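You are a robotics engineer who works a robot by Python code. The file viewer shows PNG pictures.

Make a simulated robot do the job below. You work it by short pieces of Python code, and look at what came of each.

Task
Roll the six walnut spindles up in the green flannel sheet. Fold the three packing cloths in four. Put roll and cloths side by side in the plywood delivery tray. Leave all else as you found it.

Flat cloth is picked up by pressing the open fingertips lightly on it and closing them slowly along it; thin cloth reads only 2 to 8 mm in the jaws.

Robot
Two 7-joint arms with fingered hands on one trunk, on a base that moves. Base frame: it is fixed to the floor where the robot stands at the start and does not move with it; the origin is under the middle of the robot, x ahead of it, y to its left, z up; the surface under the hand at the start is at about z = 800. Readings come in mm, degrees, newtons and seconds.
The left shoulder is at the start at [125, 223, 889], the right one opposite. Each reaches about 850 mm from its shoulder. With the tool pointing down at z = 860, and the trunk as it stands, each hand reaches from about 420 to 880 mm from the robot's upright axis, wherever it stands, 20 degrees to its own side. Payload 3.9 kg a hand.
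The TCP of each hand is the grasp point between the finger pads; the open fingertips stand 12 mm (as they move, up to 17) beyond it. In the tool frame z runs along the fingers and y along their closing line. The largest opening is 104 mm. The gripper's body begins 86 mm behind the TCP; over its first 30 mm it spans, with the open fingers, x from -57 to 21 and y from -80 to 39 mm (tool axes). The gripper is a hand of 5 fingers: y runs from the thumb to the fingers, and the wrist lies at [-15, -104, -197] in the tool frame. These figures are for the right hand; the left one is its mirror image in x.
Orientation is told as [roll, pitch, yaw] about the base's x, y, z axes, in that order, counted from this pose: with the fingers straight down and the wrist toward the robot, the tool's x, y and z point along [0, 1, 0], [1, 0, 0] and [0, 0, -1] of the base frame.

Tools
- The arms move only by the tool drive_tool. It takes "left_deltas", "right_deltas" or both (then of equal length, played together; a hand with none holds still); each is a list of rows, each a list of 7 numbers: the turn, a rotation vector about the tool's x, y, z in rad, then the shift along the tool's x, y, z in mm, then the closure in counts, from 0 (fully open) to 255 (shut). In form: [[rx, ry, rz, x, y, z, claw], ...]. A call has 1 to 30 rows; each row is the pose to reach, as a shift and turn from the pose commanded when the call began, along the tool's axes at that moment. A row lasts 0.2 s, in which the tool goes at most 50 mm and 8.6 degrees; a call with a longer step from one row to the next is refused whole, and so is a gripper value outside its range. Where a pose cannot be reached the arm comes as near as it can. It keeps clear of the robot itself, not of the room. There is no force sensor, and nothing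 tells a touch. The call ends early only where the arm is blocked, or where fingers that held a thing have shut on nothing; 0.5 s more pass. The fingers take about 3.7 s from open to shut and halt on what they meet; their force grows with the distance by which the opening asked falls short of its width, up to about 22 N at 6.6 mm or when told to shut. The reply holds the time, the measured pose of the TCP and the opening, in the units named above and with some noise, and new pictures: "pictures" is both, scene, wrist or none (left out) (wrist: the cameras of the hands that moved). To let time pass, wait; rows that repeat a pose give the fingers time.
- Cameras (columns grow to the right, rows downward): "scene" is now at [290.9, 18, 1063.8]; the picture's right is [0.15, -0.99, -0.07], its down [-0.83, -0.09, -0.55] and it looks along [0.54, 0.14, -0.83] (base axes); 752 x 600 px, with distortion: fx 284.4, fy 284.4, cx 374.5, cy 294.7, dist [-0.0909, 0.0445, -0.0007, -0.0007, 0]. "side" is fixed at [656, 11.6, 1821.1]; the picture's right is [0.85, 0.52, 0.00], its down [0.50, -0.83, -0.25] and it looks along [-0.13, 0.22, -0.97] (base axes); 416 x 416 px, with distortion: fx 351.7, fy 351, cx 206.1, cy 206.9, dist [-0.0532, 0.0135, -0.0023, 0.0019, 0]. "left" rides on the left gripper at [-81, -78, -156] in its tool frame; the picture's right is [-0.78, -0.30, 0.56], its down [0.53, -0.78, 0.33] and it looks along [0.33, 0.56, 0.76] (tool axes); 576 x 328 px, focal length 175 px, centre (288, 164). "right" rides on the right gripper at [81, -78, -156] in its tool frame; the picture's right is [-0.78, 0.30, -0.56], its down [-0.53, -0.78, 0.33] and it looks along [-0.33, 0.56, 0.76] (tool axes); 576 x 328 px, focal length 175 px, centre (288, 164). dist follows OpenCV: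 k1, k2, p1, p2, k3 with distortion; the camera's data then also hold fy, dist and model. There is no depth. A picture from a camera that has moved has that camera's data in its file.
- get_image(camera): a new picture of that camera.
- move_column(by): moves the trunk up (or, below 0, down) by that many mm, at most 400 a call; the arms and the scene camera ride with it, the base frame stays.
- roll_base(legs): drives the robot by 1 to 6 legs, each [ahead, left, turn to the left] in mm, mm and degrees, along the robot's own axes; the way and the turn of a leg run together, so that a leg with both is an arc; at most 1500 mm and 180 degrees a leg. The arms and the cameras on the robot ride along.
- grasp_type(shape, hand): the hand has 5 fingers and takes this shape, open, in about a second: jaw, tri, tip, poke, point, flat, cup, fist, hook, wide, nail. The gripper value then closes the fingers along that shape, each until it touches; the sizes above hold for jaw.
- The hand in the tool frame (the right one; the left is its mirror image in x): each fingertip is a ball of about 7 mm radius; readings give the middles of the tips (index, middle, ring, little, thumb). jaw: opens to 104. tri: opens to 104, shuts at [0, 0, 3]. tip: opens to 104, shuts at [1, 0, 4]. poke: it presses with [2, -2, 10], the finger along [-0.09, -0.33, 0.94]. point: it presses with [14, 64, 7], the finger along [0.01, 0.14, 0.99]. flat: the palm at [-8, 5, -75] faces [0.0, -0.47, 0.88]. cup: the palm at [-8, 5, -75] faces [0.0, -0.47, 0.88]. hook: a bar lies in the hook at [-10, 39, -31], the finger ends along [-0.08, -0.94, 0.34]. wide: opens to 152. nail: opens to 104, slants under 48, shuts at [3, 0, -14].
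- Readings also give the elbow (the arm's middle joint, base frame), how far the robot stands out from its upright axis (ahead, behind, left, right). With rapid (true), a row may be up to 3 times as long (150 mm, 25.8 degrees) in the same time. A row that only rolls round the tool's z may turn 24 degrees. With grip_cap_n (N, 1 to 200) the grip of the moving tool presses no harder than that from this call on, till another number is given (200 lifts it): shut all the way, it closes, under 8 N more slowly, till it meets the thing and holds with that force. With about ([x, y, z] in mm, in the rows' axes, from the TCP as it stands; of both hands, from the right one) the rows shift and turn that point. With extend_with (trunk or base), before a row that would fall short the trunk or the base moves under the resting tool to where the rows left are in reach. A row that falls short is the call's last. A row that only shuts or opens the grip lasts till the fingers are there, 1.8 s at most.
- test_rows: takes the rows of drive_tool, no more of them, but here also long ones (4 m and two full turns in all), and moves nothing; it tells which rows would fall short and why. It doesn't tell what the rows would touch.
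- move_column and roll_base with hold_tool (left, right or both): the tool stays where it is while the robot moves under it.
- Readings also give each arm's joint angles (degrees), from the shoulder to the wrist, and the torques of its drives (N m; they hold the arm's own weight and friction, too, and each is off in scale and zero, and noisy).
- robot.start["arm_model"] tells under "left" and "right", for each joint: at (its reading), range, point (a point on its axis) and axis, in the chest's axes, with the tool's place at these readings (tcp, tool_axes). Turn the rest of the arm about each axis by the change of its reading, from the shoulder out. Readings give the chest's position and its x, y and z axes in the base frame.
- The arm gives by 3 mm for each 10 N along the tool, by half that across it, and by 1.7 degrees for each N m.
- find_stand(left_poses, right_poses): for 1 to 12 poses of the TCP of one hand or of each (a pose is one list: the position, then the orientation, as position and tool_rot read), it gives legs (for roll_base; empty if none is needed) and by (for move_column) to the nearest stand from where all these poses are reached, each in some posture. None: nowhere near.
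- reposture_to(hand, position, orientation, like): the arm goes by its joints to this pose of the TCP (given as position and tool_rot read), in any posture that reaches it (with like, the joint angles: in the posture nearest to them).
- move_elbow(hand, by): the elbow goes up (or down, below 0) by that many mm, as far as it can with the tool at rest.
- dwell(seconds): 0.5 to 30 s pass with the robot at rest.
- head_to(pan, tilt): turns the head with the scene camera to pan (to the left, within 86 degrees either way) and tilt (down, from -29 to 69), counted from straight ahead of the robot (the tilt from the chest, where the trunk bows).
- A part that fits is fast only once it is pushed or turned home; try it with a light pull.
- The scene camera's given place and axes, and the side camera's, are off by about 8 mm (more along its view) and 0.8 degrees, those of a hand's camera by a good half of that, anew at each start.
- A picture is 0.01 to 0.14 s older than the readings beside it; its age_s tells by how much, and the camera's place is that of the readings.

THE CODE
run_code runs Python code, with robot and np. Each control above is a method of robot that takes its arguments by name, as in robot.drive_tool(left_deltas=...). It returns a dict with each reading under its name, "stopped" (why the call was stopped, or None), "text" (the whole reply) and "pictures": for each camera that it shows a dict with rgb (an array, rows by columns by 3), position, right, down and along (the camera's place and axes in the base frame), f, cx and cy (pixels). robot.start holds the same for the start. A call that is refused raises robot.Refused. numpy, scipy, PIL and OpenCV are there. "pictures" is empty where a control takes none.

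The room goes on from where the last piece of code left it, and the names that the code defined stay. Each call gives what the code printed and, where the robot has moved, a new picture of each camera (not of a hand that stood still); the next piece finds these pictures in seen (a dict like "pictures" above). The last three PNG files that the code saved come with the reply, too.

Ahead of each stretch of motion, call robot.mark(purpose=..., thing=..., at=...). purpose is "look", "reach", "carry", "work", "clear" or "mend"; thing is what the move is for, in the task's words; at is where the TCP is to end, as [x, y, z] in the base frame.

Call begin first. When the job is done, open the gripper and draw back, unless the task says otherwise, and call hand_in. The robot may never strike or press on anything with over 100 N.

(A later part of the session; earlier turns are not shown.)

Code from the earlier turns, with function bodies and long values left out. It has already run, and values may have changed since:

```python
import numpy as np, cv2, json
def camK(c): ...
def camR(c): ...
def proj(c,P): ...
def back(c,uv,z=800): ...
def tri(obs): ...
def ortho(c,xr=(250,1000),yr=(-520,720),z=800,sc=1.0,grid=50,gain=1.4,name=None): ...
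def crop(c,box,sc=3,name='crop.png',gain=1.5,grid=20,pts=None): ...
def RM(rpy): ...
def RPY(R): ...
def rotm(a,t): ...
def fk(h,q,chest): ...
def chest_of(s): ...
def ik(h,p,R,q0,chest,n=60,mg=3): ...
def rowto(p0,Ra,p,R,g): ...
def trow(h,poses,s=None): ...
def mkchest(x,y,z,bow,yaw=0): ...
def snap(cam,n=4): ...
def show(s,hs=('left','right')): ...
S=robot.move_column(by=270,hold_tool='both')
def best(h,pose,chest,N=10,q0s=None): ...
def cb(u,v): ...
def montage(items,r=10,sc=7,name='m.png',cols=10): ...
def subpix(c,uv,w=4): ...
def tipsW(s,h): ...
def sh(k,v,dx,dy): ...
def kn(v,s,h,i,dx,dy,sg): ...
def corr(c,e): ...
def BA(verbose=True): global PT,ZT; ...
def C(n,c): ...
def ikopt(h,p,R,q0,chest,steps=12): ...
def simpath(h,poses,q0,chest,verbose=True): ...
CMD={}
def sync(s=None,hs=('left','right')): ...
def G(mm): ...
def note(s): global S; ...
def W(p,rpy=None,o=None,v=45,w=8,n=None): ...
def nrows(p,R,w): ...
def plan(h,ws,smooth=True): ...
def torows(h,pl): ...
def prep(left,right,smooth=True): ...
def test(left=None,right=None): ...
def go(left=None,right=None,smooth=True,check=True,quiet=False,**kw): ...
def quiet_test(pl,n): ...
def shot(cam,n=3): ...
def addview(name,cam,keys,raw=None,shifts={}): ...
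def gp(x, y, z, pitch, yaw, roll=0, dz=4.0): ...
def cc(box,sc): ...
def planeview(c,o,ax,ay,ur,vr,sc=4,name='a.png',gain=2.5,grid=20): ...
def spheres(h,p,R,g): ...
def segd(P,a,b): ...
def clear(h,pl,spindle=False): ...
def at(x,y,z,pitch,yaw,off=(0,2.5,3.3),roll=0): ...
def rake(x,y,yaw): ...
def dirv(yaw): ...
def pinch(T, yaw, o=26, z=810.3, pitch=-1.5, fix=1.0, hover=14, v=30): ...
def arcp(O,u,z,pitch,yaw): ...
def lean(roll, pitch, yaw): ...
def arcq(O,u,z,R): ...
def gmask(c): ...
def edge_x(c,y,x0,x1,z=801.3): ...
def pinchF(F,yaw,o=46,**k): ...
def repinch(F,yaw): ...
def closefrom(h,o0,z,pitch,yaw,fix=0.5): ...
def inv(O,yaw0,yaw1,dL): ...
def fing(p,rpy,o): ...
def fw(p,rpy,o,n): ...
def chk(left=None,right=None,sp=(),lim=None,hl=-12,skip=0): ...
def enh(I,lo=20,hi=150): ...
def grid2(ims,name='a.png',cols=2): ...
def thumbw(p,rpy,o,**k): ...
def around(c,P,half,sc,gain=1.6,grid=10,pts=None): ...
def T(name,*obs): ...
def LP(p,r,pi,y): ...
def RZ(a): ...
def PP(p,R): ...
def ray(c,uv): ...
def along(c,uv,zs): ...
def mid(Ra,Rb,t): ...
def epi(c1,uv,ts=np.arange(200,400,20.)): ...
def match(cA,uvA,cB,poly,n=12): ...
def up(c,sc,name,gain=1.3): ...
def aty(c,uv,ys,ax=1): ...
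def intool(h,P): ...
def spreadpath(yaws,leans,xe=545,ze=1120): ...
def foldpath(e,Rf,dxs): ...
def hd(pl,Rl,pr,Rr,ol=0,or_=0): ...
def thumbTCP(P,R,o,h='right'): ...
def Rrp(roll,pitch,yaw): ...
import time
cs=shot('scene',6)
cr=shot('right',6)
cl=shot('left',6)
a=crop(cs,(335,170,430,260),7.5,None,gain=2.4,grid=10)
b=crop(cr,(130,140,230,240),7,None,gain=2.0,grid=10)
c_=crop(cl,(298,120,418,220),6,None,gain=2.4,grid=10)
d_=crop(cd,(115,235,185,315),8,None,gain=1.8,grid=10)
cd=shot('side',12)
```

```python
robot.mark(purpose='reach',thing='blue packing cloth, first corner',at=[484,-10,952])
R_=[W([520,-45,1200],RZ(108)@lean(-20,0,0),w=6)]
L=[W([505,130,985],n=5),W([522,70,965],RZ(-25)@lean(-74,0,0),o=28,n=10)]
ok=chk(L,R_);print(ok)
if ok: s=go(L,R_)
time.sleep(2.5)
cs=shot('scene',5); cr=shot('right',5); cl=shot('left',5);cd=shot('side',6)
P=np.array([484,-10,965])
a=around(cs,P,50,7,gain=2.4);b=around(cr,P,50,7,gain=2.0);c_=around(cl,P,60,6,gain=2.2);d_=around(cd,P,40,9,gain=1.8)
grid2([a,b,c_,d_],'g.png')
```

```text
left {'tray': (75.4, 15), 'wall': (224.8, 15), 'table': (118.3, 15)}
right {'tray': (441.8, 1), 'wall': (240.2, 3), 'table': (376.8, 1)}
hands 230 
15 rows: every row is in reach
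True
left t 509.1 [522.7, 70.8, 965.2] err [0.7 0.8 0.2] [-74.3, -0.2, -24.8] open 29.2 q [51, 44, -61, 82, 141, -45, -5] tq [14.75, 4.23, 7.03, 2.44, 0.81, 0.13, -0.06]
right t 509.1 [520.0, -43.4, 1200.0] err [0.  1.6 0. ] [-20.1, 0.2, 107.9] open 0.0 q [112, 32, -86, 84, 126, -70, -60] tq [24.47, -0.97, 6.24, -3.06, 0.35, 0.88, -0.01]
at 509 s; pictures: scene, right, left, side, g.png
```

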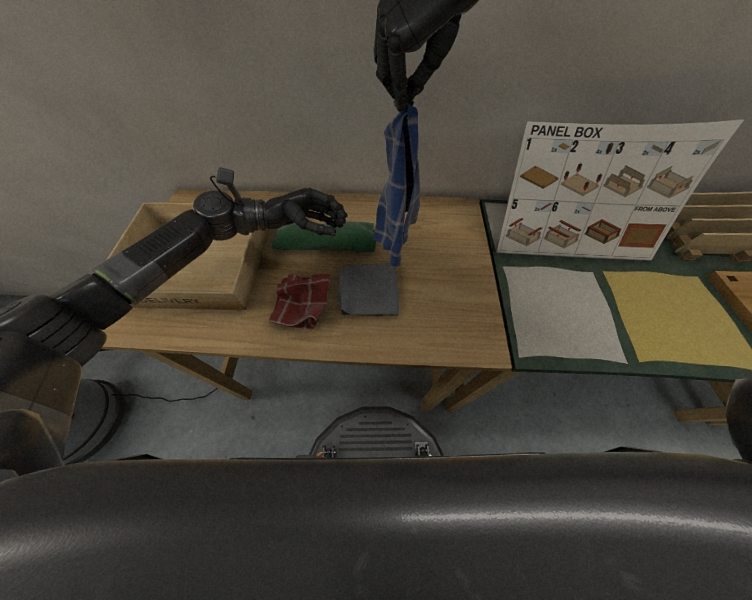

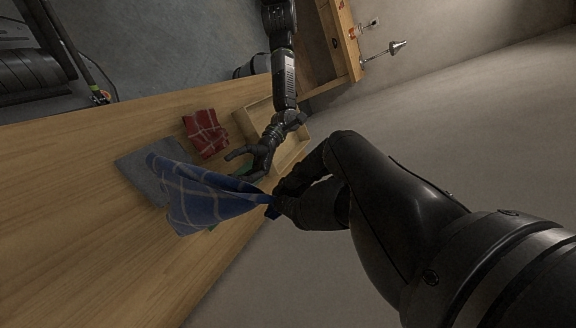

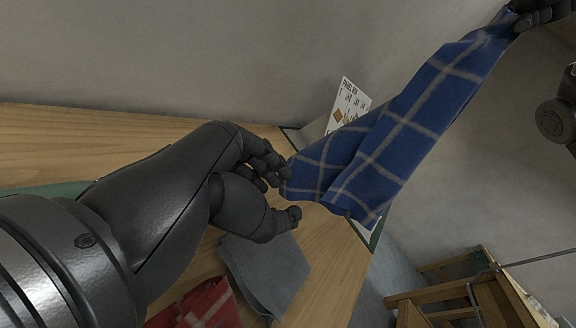

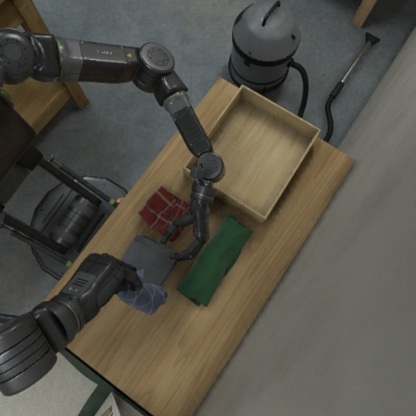

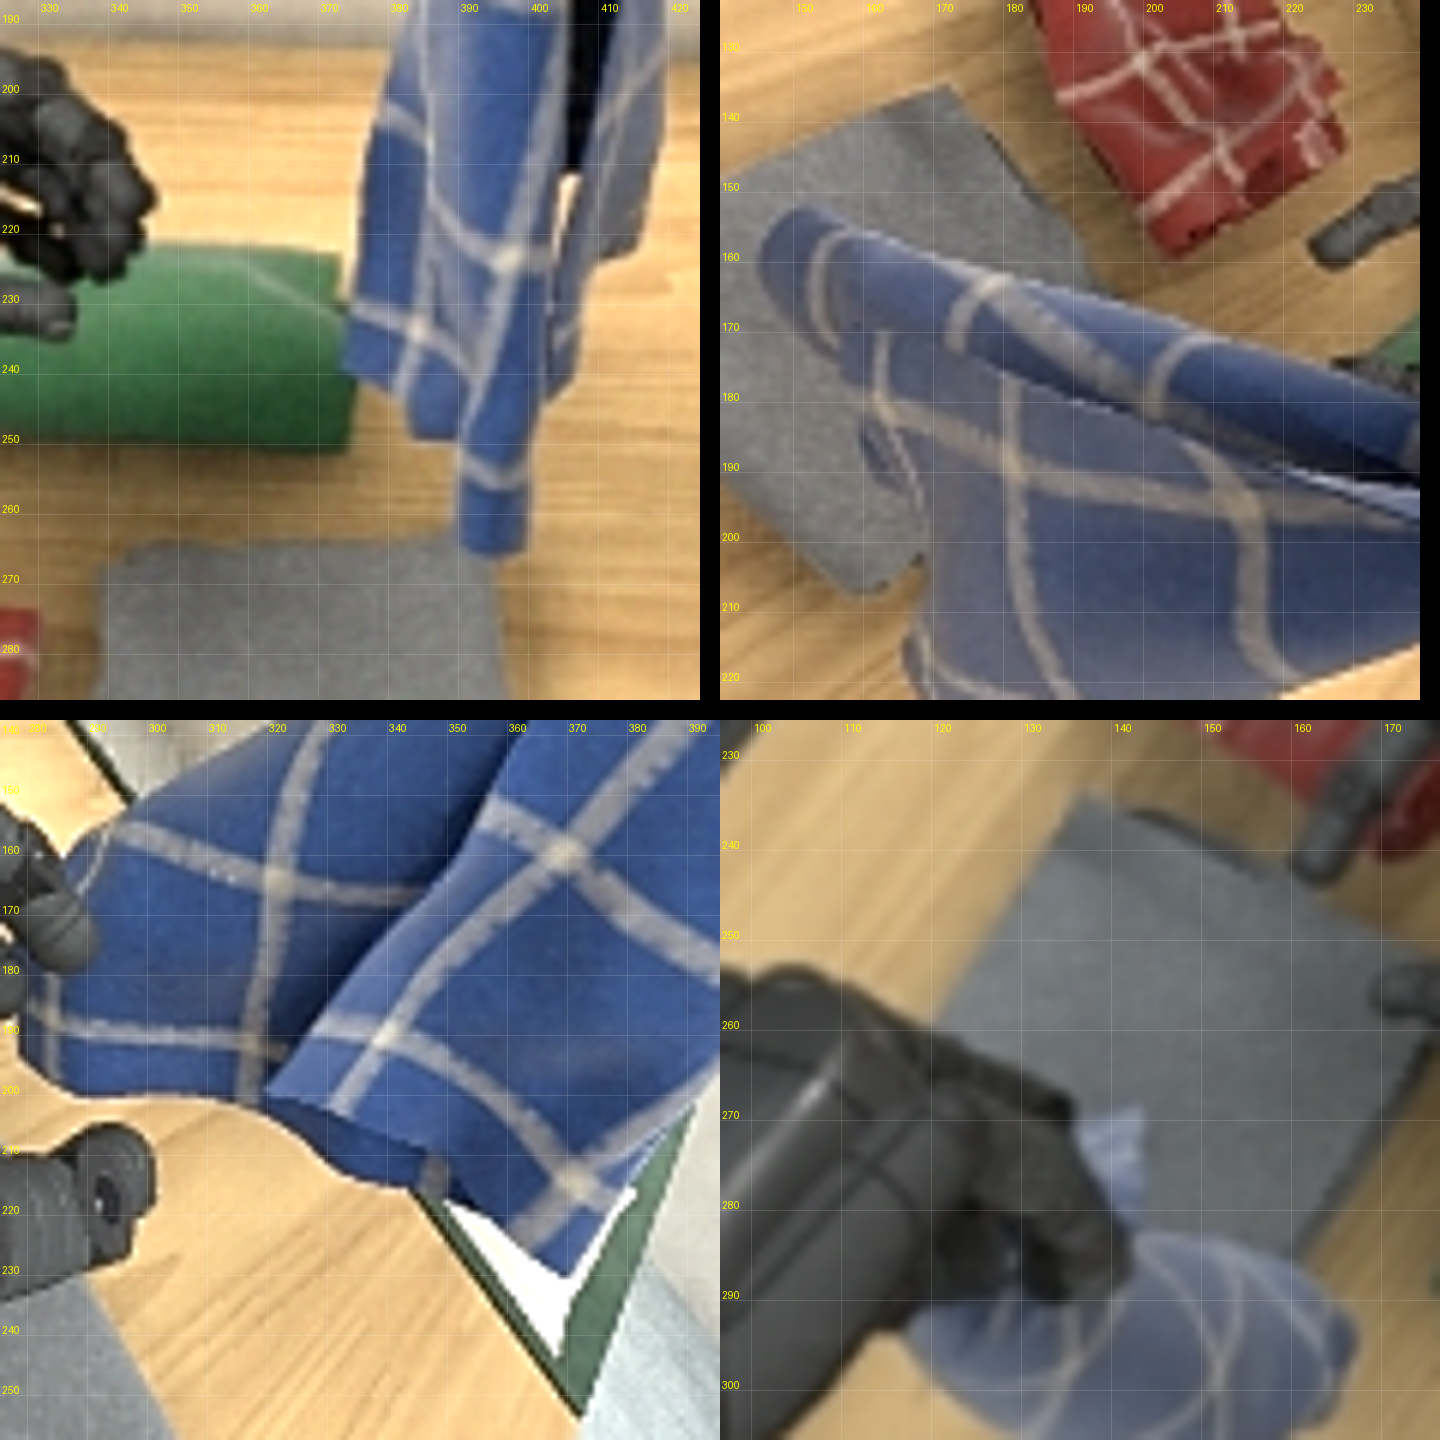

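```python
K=T('K3',(cs,(373.5,239)),(cl,(319.5,199)),(cd,(143.5,268.5)))
X=T('X11',(cs,(384,234)),(cl,(339.5,190.5)))
E1=T('edge stripe1',(cs,(375,230.5)),(cl,(327,188.5)))
Lo=T('lower stripe',(cs,(382,243)),(cl,(332,203)))
E2=T('edge stripe2',(cs,(380,202)),(cl,(355,152)))
X2=T('X2',(cs,(386,206)),(cl,(370,160)))
```

```text
K3 [496.2  -6.1 946.7] [0.9, 0.8, 0.8]
X11 [489.2 -25.9 969.3] [0.5, 0.5]
edge stripe1 [502.2  -8.7 964.8] [0.9, 0.9]
lower stripe [481.8 -21.9 950.2] [1.6, 1.6]
edge stripe2 [ 517.5  -17.9 1023.1] [0.7, 0.7]
X2 [ 499.1  -27.8 1028.9] [1.7, 1.7]
at 509 s; pictures: none, as the robot has not moved
```

```python
Rc=RZ(-35)@lean(-80,0,0)
pp=np.array([490.5,-19.3,963.6]);pc=pp-Rc[:,2]*3.5
wv=np.array([-0.62,-0.78,0.0])
L=[W(pc-wv*50+[0,0,0],Rc,o=24,n=4),W(pc-wv*22,Rc,o=24,n=2),W(pc,Rc,o=24,n=3)]
ok=chk(L,None);print(ok)
if ok: s=go(L,None)
time.sleep(0.5)
cs=shot('scene',4); cr=shot('right',4); cl=shot('left',4);cd=shot('side',4)
a=around(cs,pp,30,12,gain=2.4);c_=around(cl,pp,45,8,gain=2.2);d_=around(cd,pp,30,12,gain=1.8);b=around(cr,pp,45,8,gain=2.0)
grid2([a,c_,d_,b],'g.png')
```

```text
left {'tray': (60.5, 4), 'wall': (211.1, 4), 'table': (115.3, 9)}
hands 189 
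9 rows: every row is in reach
True
left t 511.7 [493.0, -16.3, 964.1] err [ 0.5  0.2 -0.1] [-80.1, 0.0, -34.7] open 23.6 q [51, 33, -62, 78, 140, -49, -5] tq [15.65, 1.4, 6.38, 2.89, 0.75, 0.19, -0.01]
at 512 s; pictures: scene, left, side, g.png
```

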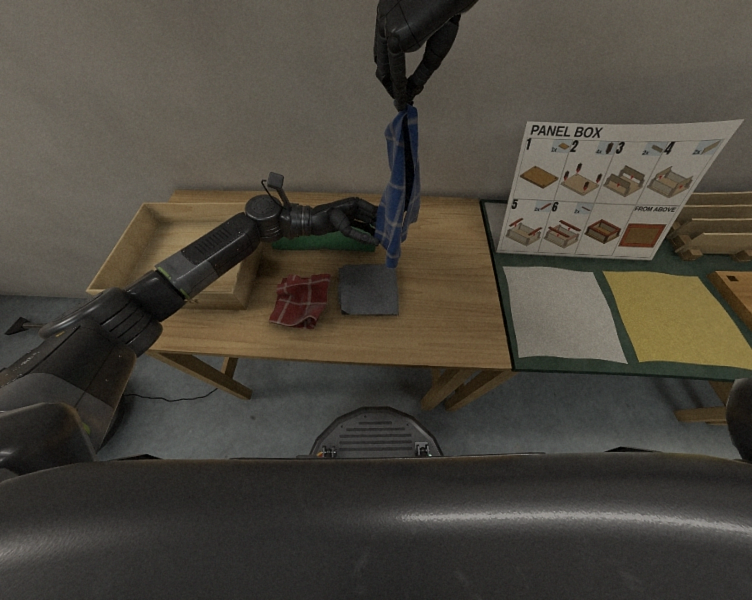

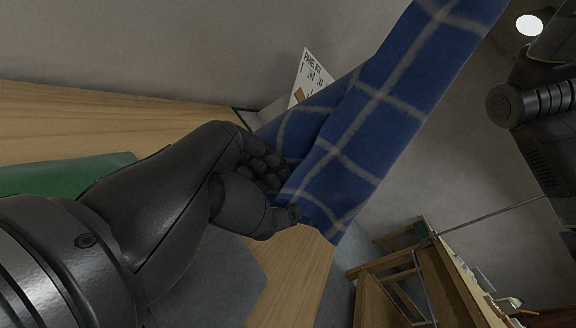

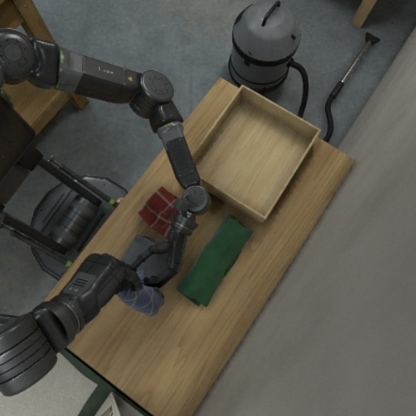

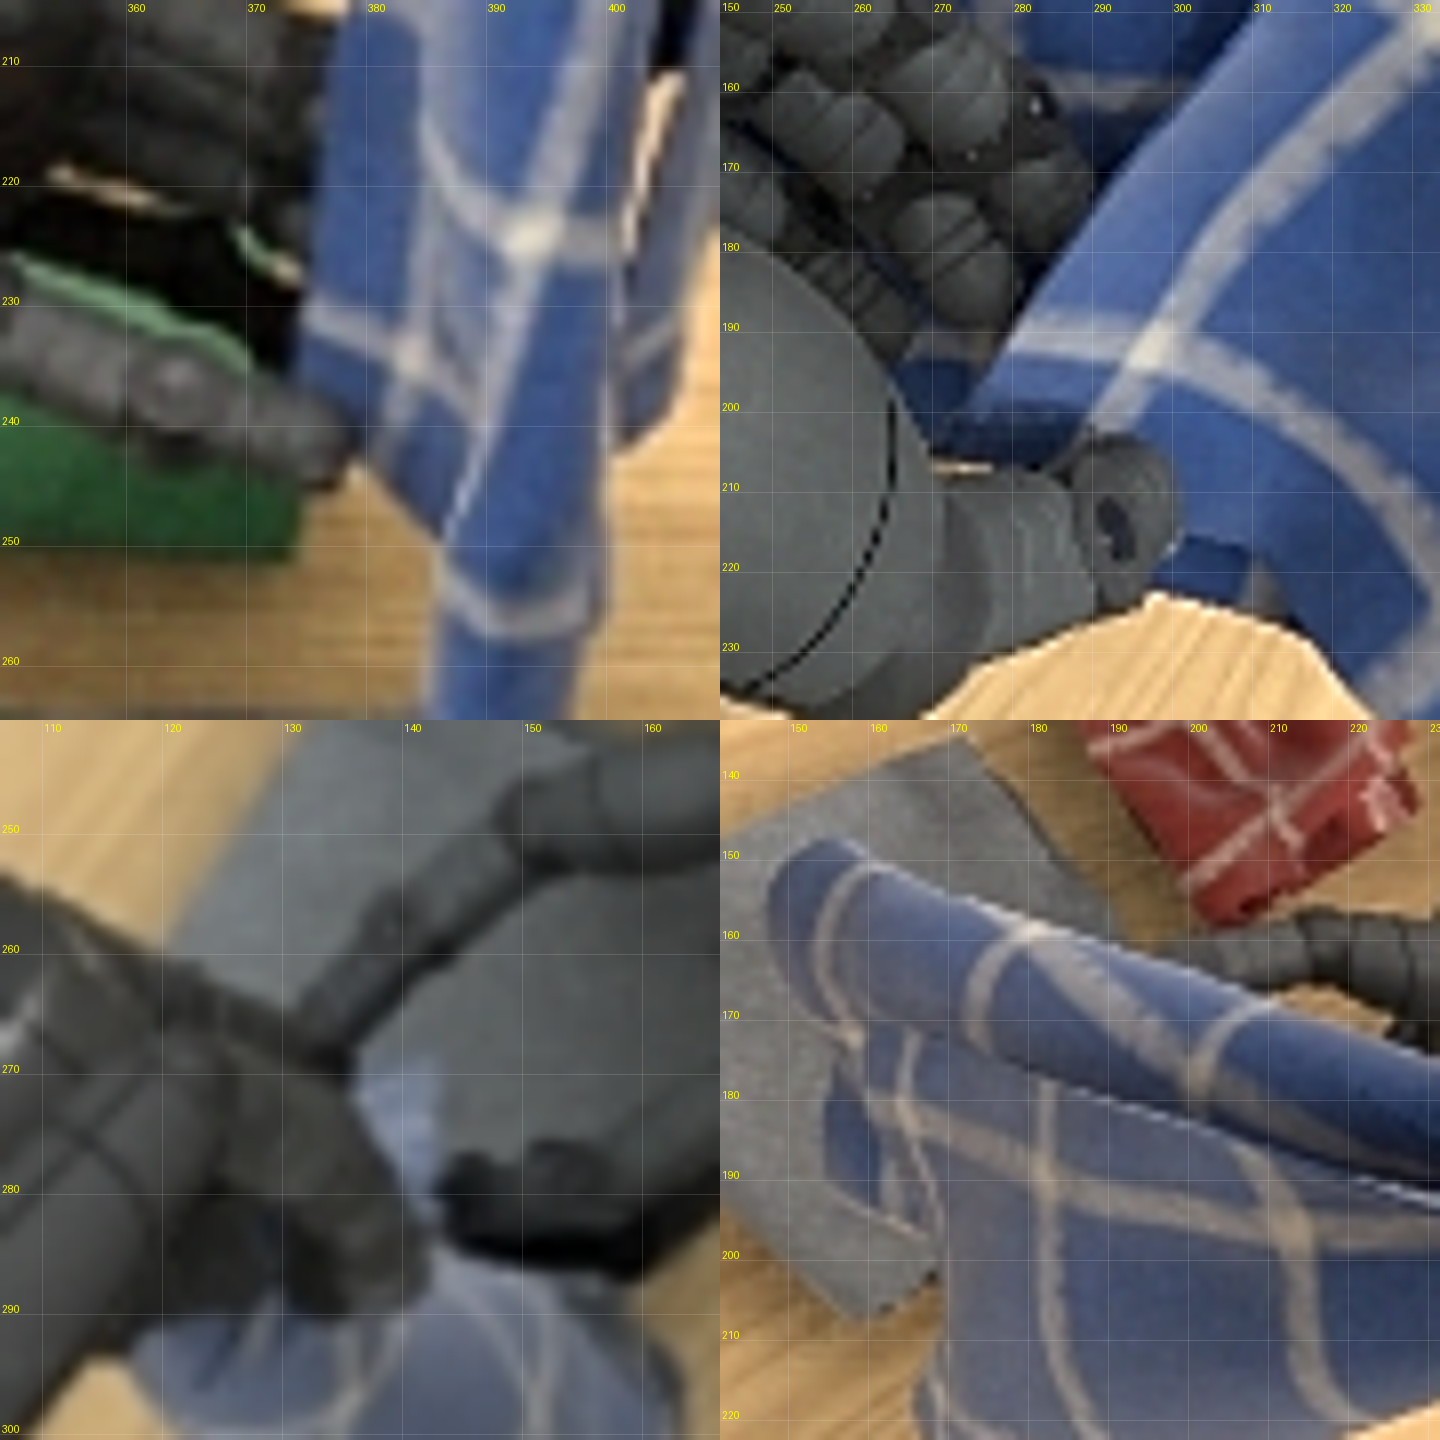

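```python
p0=CMD['left'][0].copy()
L=[W(p0+Rc[:,2]*0.7,Rc,o=17,n=1),W(p0+Rc[:,2]*1.4,Rc,o=9,n=1),W(p0+Rc[:,2]*2,Rc,o=0,n=1)]
s=go(L,None,smooth=False,grip_cap_n=200)
print(S['left_opening'],S['left_fingertips'])
robot.mark(purpose='work',thing='blue packing cloth, hand it over',at=[500,5,1195])
L=[W([495,50,1020],RZ(-15)@lean(-58,0,0),n=5)];R_=[W([520,-70,1200],RZ(88)@lean(-8,0,0),n=5)]
L2=[W([498,75,1110],RZ(0)@lean(-25,0,0),n=5),W([500,50,1185],RZ(20)@lean(2,0,0),n=5),W([500,5,1195],RZ(45)@lean(28,0,0),n=5)]
R2=[W([520,-125,1180],RZ(58)@lean(14,0,0),n=5),W([515,-155,1090],RZ(32)@lean(42,0,0),n=5),W([510,-110,1000],RZ(12)@lean(70,0,0),n=5)]
print(chk(L+L2,R_+R2))
```

```text
left t 514.2 [492.2, -17.9, 963.8] err [ 0.9  0.2 -0.1] [-80.1, 0.0, -34.7] open 5.2 q [50, 32, -62, 78, 140, -49, -5] tq [15.83, 1.83, 6.5, 2.81, 0.82, 0.06, -0.04]
5.2 [[-4.8, 9.8, 4.2], [10.8, 6.3, 2.6], [28.3, 5.7, -0.1], [43.0, 8.2, -12.1], [-0.3, -2.7, 0.2]]
left {'tray': (97.7, 1), 'wall': (222.9, 20), 'table': (122.1, 1)}
right {'tray': (403.9, 20), 'wall': (201.8, 13), 'table': (155.1, 20)}
hands 116 
20 rows: every row is in reach
True
at 514 s; pictures: scene, left, side
```

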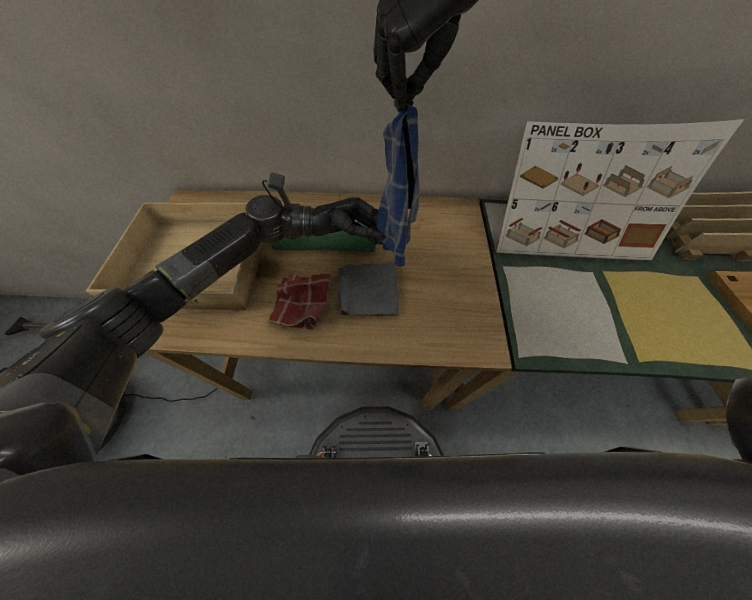

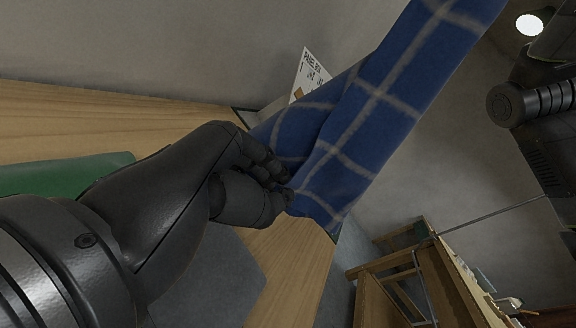

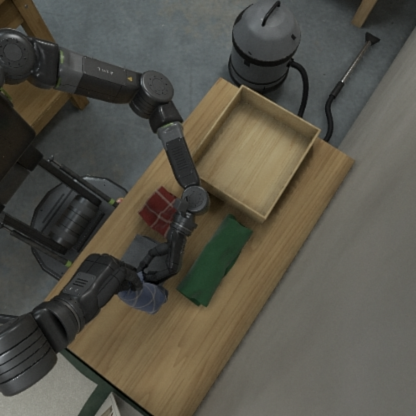

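```python
La=[W([495,50,1020],RZ(-15)@lean(-58,0,0),n=5),W([498,78,1125],RZ(0)@lean(-22,0,0),n=6)]
Ra=[W([520,-70,1200],RZ(88)@lean(-8,0,0),n=5),W([518,-138,1165],RZ(52)@lean(16,0,0),n=6)]
if chk(La,Ra): s=go(La,Ra)
time.sleep(1)
cs=shot('scene',4); cr=shot('right',4); cl=shot('left',4)
crop(cs,(280,80,520,300),5.5,'s.png',gain=2.0,grid=20)
a=around(cl,CMD['left'][0],60,6,gain=2.2);b=around(cr,CMD['right'][0],60,6,gain=2.2);grid2([a,b],'g.png')
```

```text
left {'tray': (97.7, 1), 'wall': (244.2, 1), 'table': (122.1, 1)}
right {'tray': (451.4, 1), 'wall': (207.2, 11), 'table': (349.6, 11)}
hands 167 
11 rows: every row is in reach
left t 517.3 [499.1, 79.2, 1125.2] err [1.1 1.2 0.2] [-22.0, 0.2, 0.1] open 0.7 q [110, 47, -92, 117, 76, -65, 83] tq [13.79, -1.27, 6.99, -2.35, -0.62, 0.7, -0.03]
right t 517.3 [518.5, -136.4, 1164.6] err [ 0.5  1.6 -0.4] [16.0, 0.3, 51.7] open 0.0 q [117, 45, -100, 87, 128, -65, -7] tq [22.71, -2.33, 6.98, -3.19, 0.24, 0.82, -0.1]
at 520 s; pictures: scene, right, left, side, s.png, g.png
```

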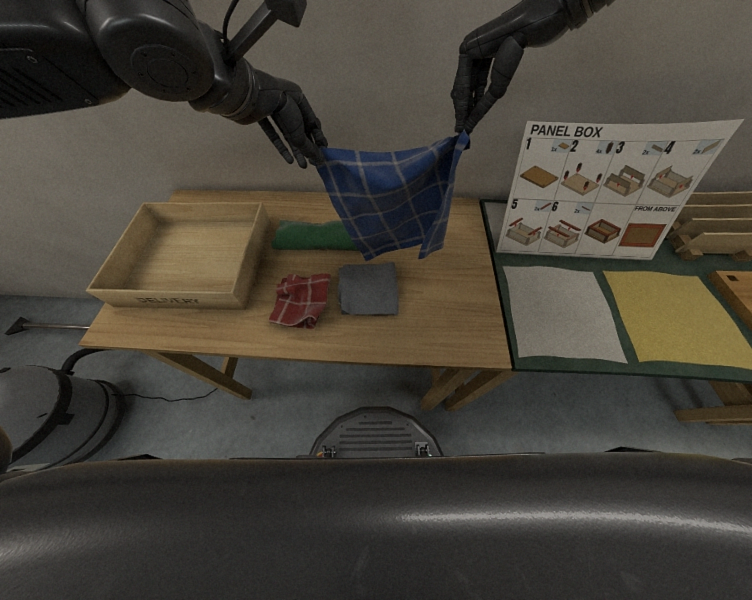

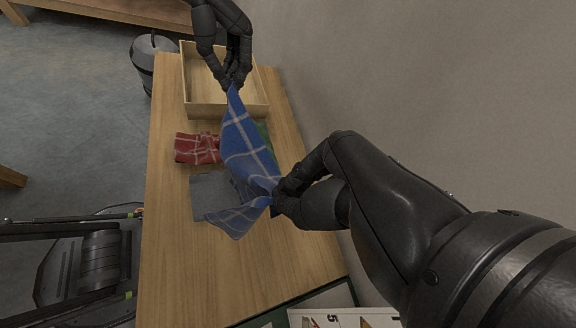

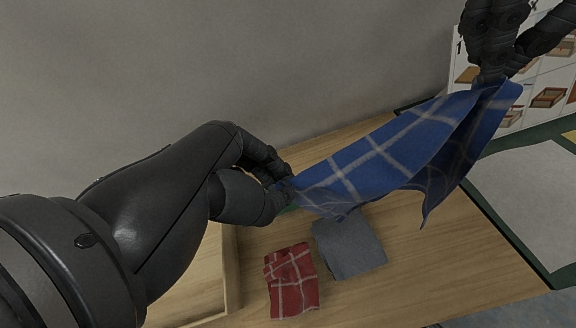

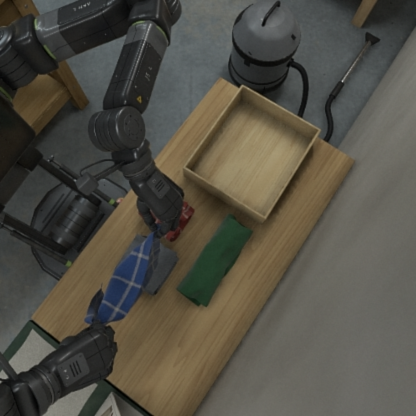

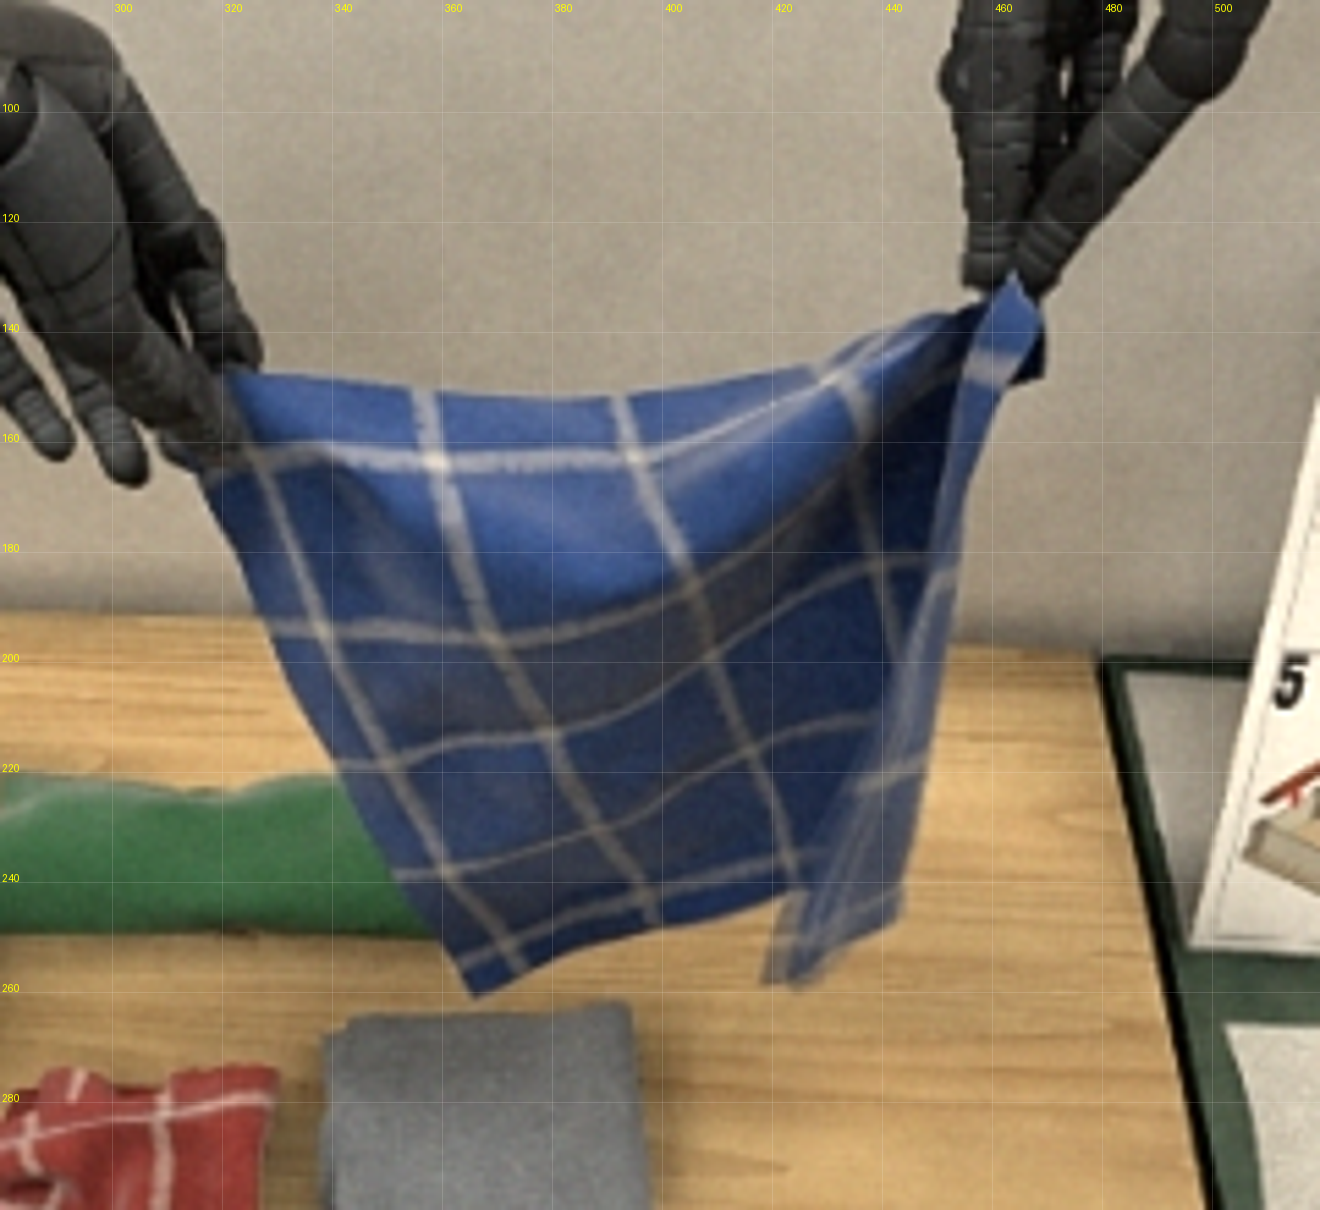

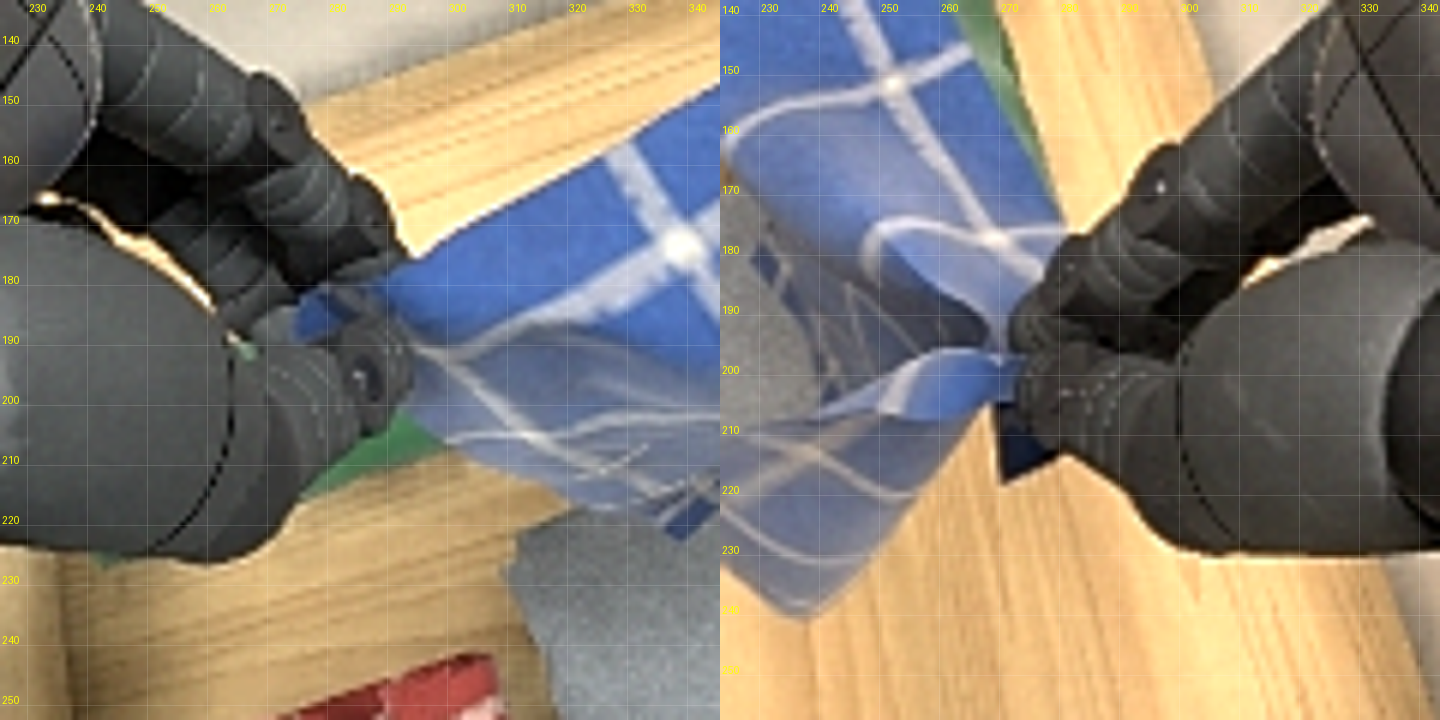

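```python
L2=[W([500,50,1185],RZ(20)@lean(2,0,0),n=5),W([500,5,1195],RZ(45)@lean(28,0,0),n=5)]
R2=[W([515,-150,1085],RZ(32)@lean(42,0,0),n=5),W([508,-92,995],RZ(12)@lean(70,0,0),n=5)]
R3=[W(None,None,o=34,n=1)]
R4=[W([508,-140,985],RZ(8)@lean(74,0,0),o=28,n=3)]
if chk(L2,R2+R4):
    s=go(L2,R2)
    robot.mark(purpose='reach',thing='blue packing cloth, second corner',at=[505,-60,965])
    s=go(None,R3,smooth=False);s=go(None,R4)
time.sleep(2.5)
cs=shot('scene',4); cr=shot('right',4); cl=shot('left',4);cd=shot('side',4)
crop(cs,(320,90,460,300),6,'s.png',gain=2.0,grid=20)
crop(cr,(100,60,360,280),5,'r.png',gain=2.0,grid=20)
crop(cl,(260,90,560,280),4.5,'l.png',gain=2.0,grid=20)
```

```text
left {'tray': (297.2, 1), 'wall': (222.9, 10), 'table': (314.9, 1)}
right {'tray': (390.6, 10), 'wall': (203.4, 3), 'table': (138.3, 13)}
hands 112 
13 rows: every row is in reach
left t 522.9 [501.0, 5.5, 1195.1] err [1.  0.5 0.1] [27.8, 0.0, 45.0] open 0.7 q [130, -14, -120, 55, 108, -115, 84] tq [15.96, 4.48, 2.92, -5.04, -0.83, -0.37, 0.05]
right t 522.9 [508.5, -91.4, 994.9] err [ 0.5  0.6 -0.1] [69.8, -0.1, 11.8] open 0.0 q [66, 57, -83, 102, 146, -17, 1] tq [19.07, 2.72, 6.35, 1.97, 0.2, 0.19, -0.17]
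right t 525.0 [508.6, -91.5, 995.5] err [0.6 0.5 0.5] [69.8, -0.1, 11.8] open 34.4 q [66, 57, -83, 102, 146, -17, 1] tq [19.74, 2.19, 6.61, 2.7, 0.13, 0.44, -0.1]
right t 526.3 [508.2, -139.1, 985.5] err [0.2 0.9 0.5] [73.8, -0.1, 7.9] open 29.9 q [47, 61, -63, 101, 144, -23, -2] tq [16.25, 5.08, 6.57, 2.74, 0.32, 0.13, -0.21]
at 528 s; pictures: scene, right, left, side, s.png, r.png, l.png
```

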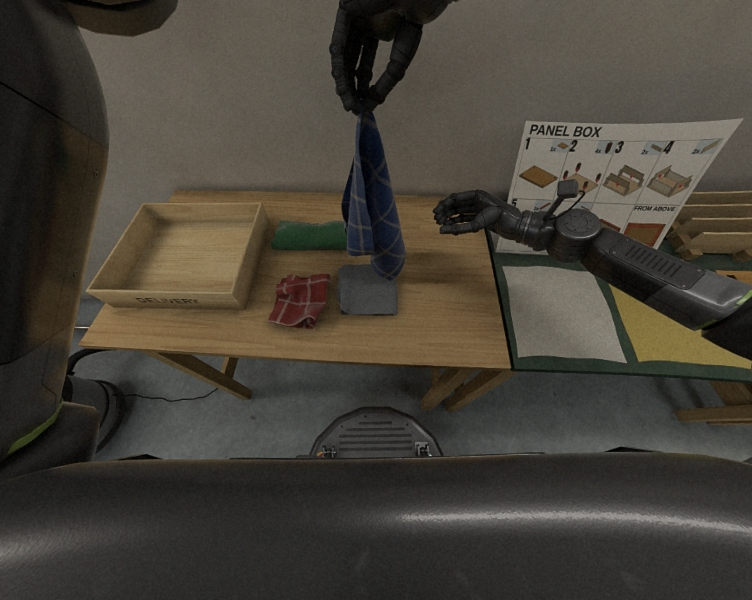

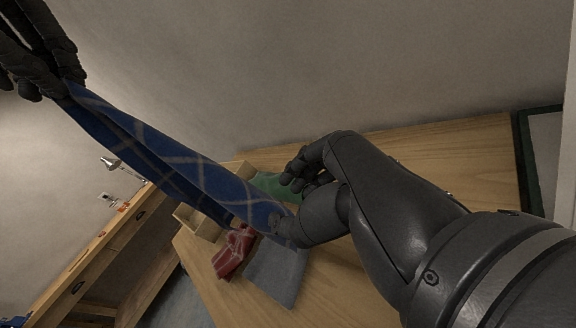

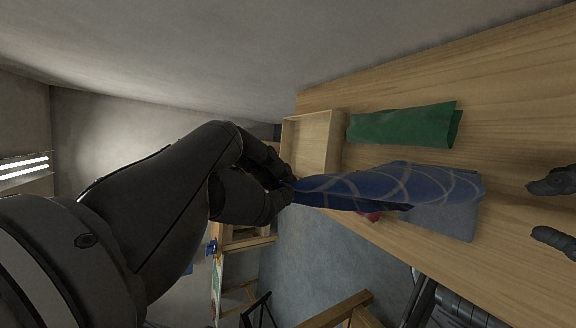

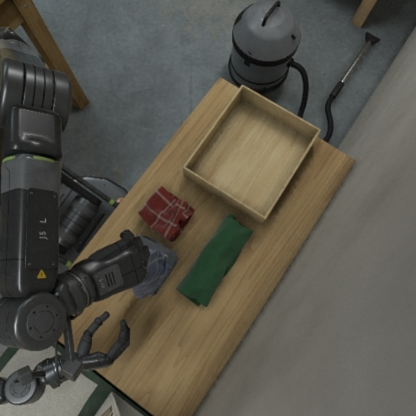

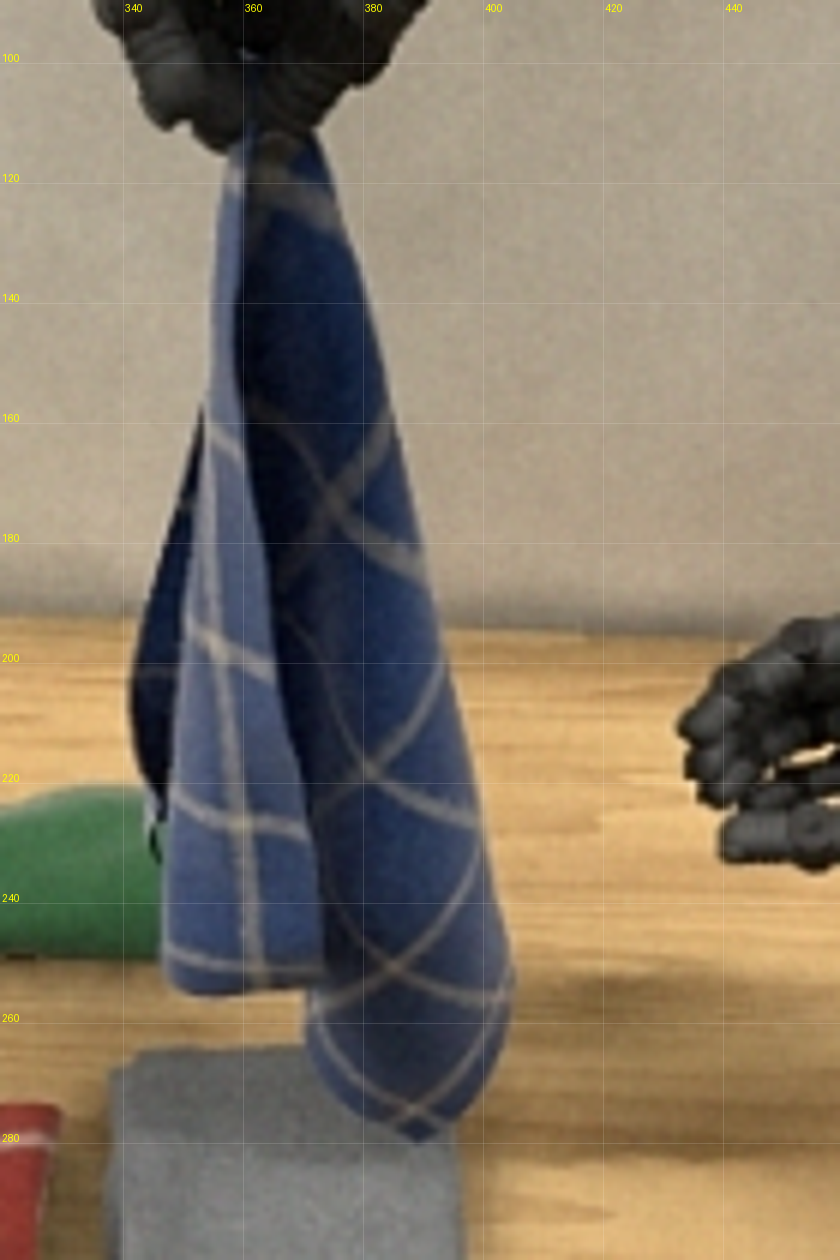

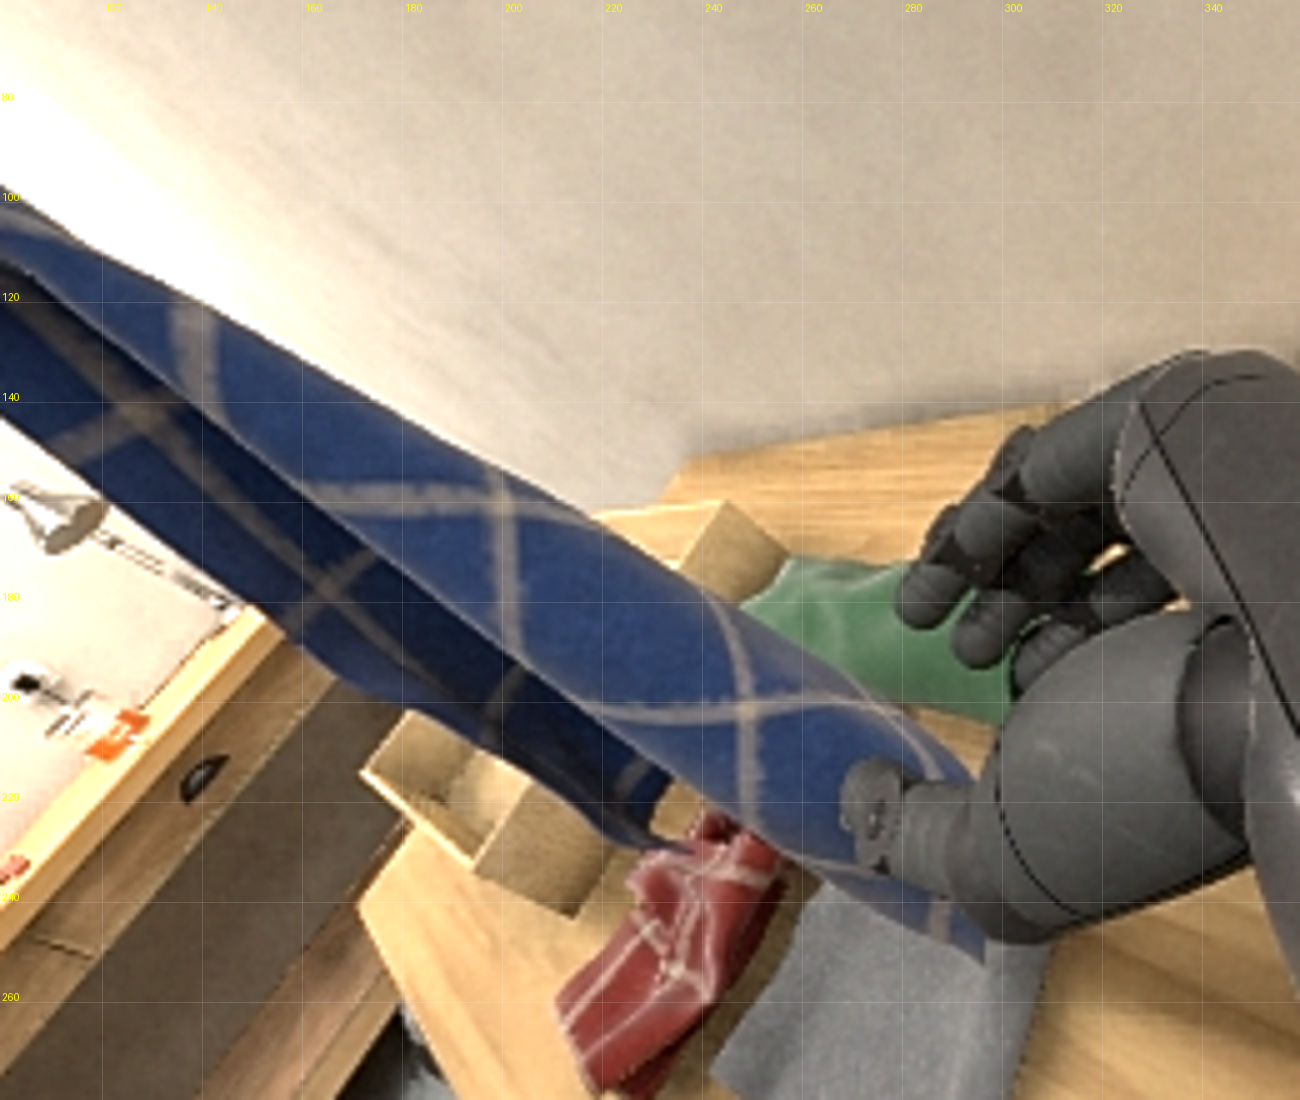

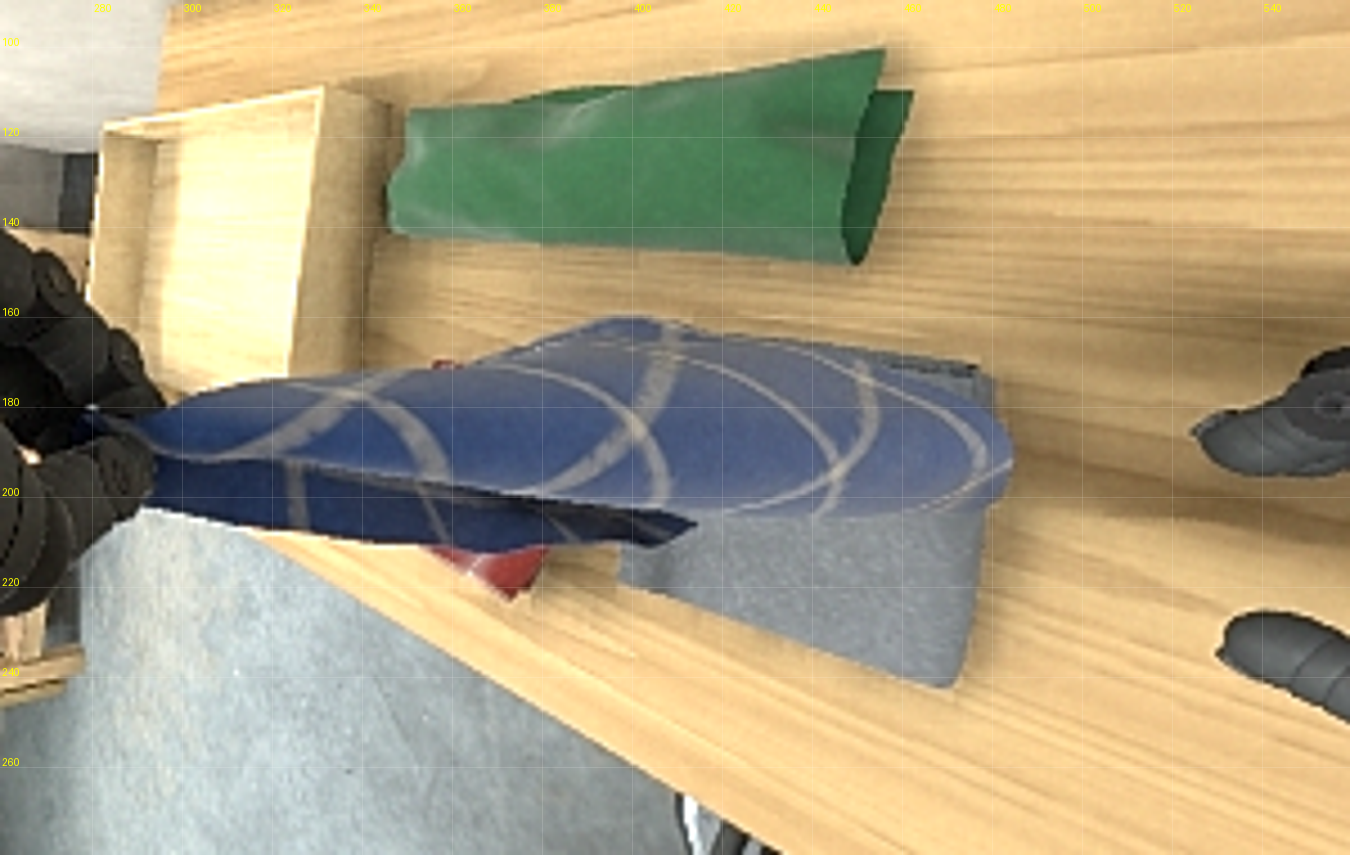

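```python
time.sleep(1)
cs=shot('scene',8); cr=shot('right',5); cl=shot('left',5);cd=shot('side',12)
a=crop(cs,(335,195,385,260),11,None,gain=2.8,grid=10)
d_=crop(cd,(120,230,185,305),9.5,None,gain=2.0,grid=10)
b=crop(cr,(190,190,260,250),10,None,gain=2.8,grid=10)
c_=crop(cl,(360,150,430,220),10,None,gain=2.4,grid=10)
grid2([a,d_,b,c_],'g.png')
```

```text
at 528 s; pictures: g.png
```

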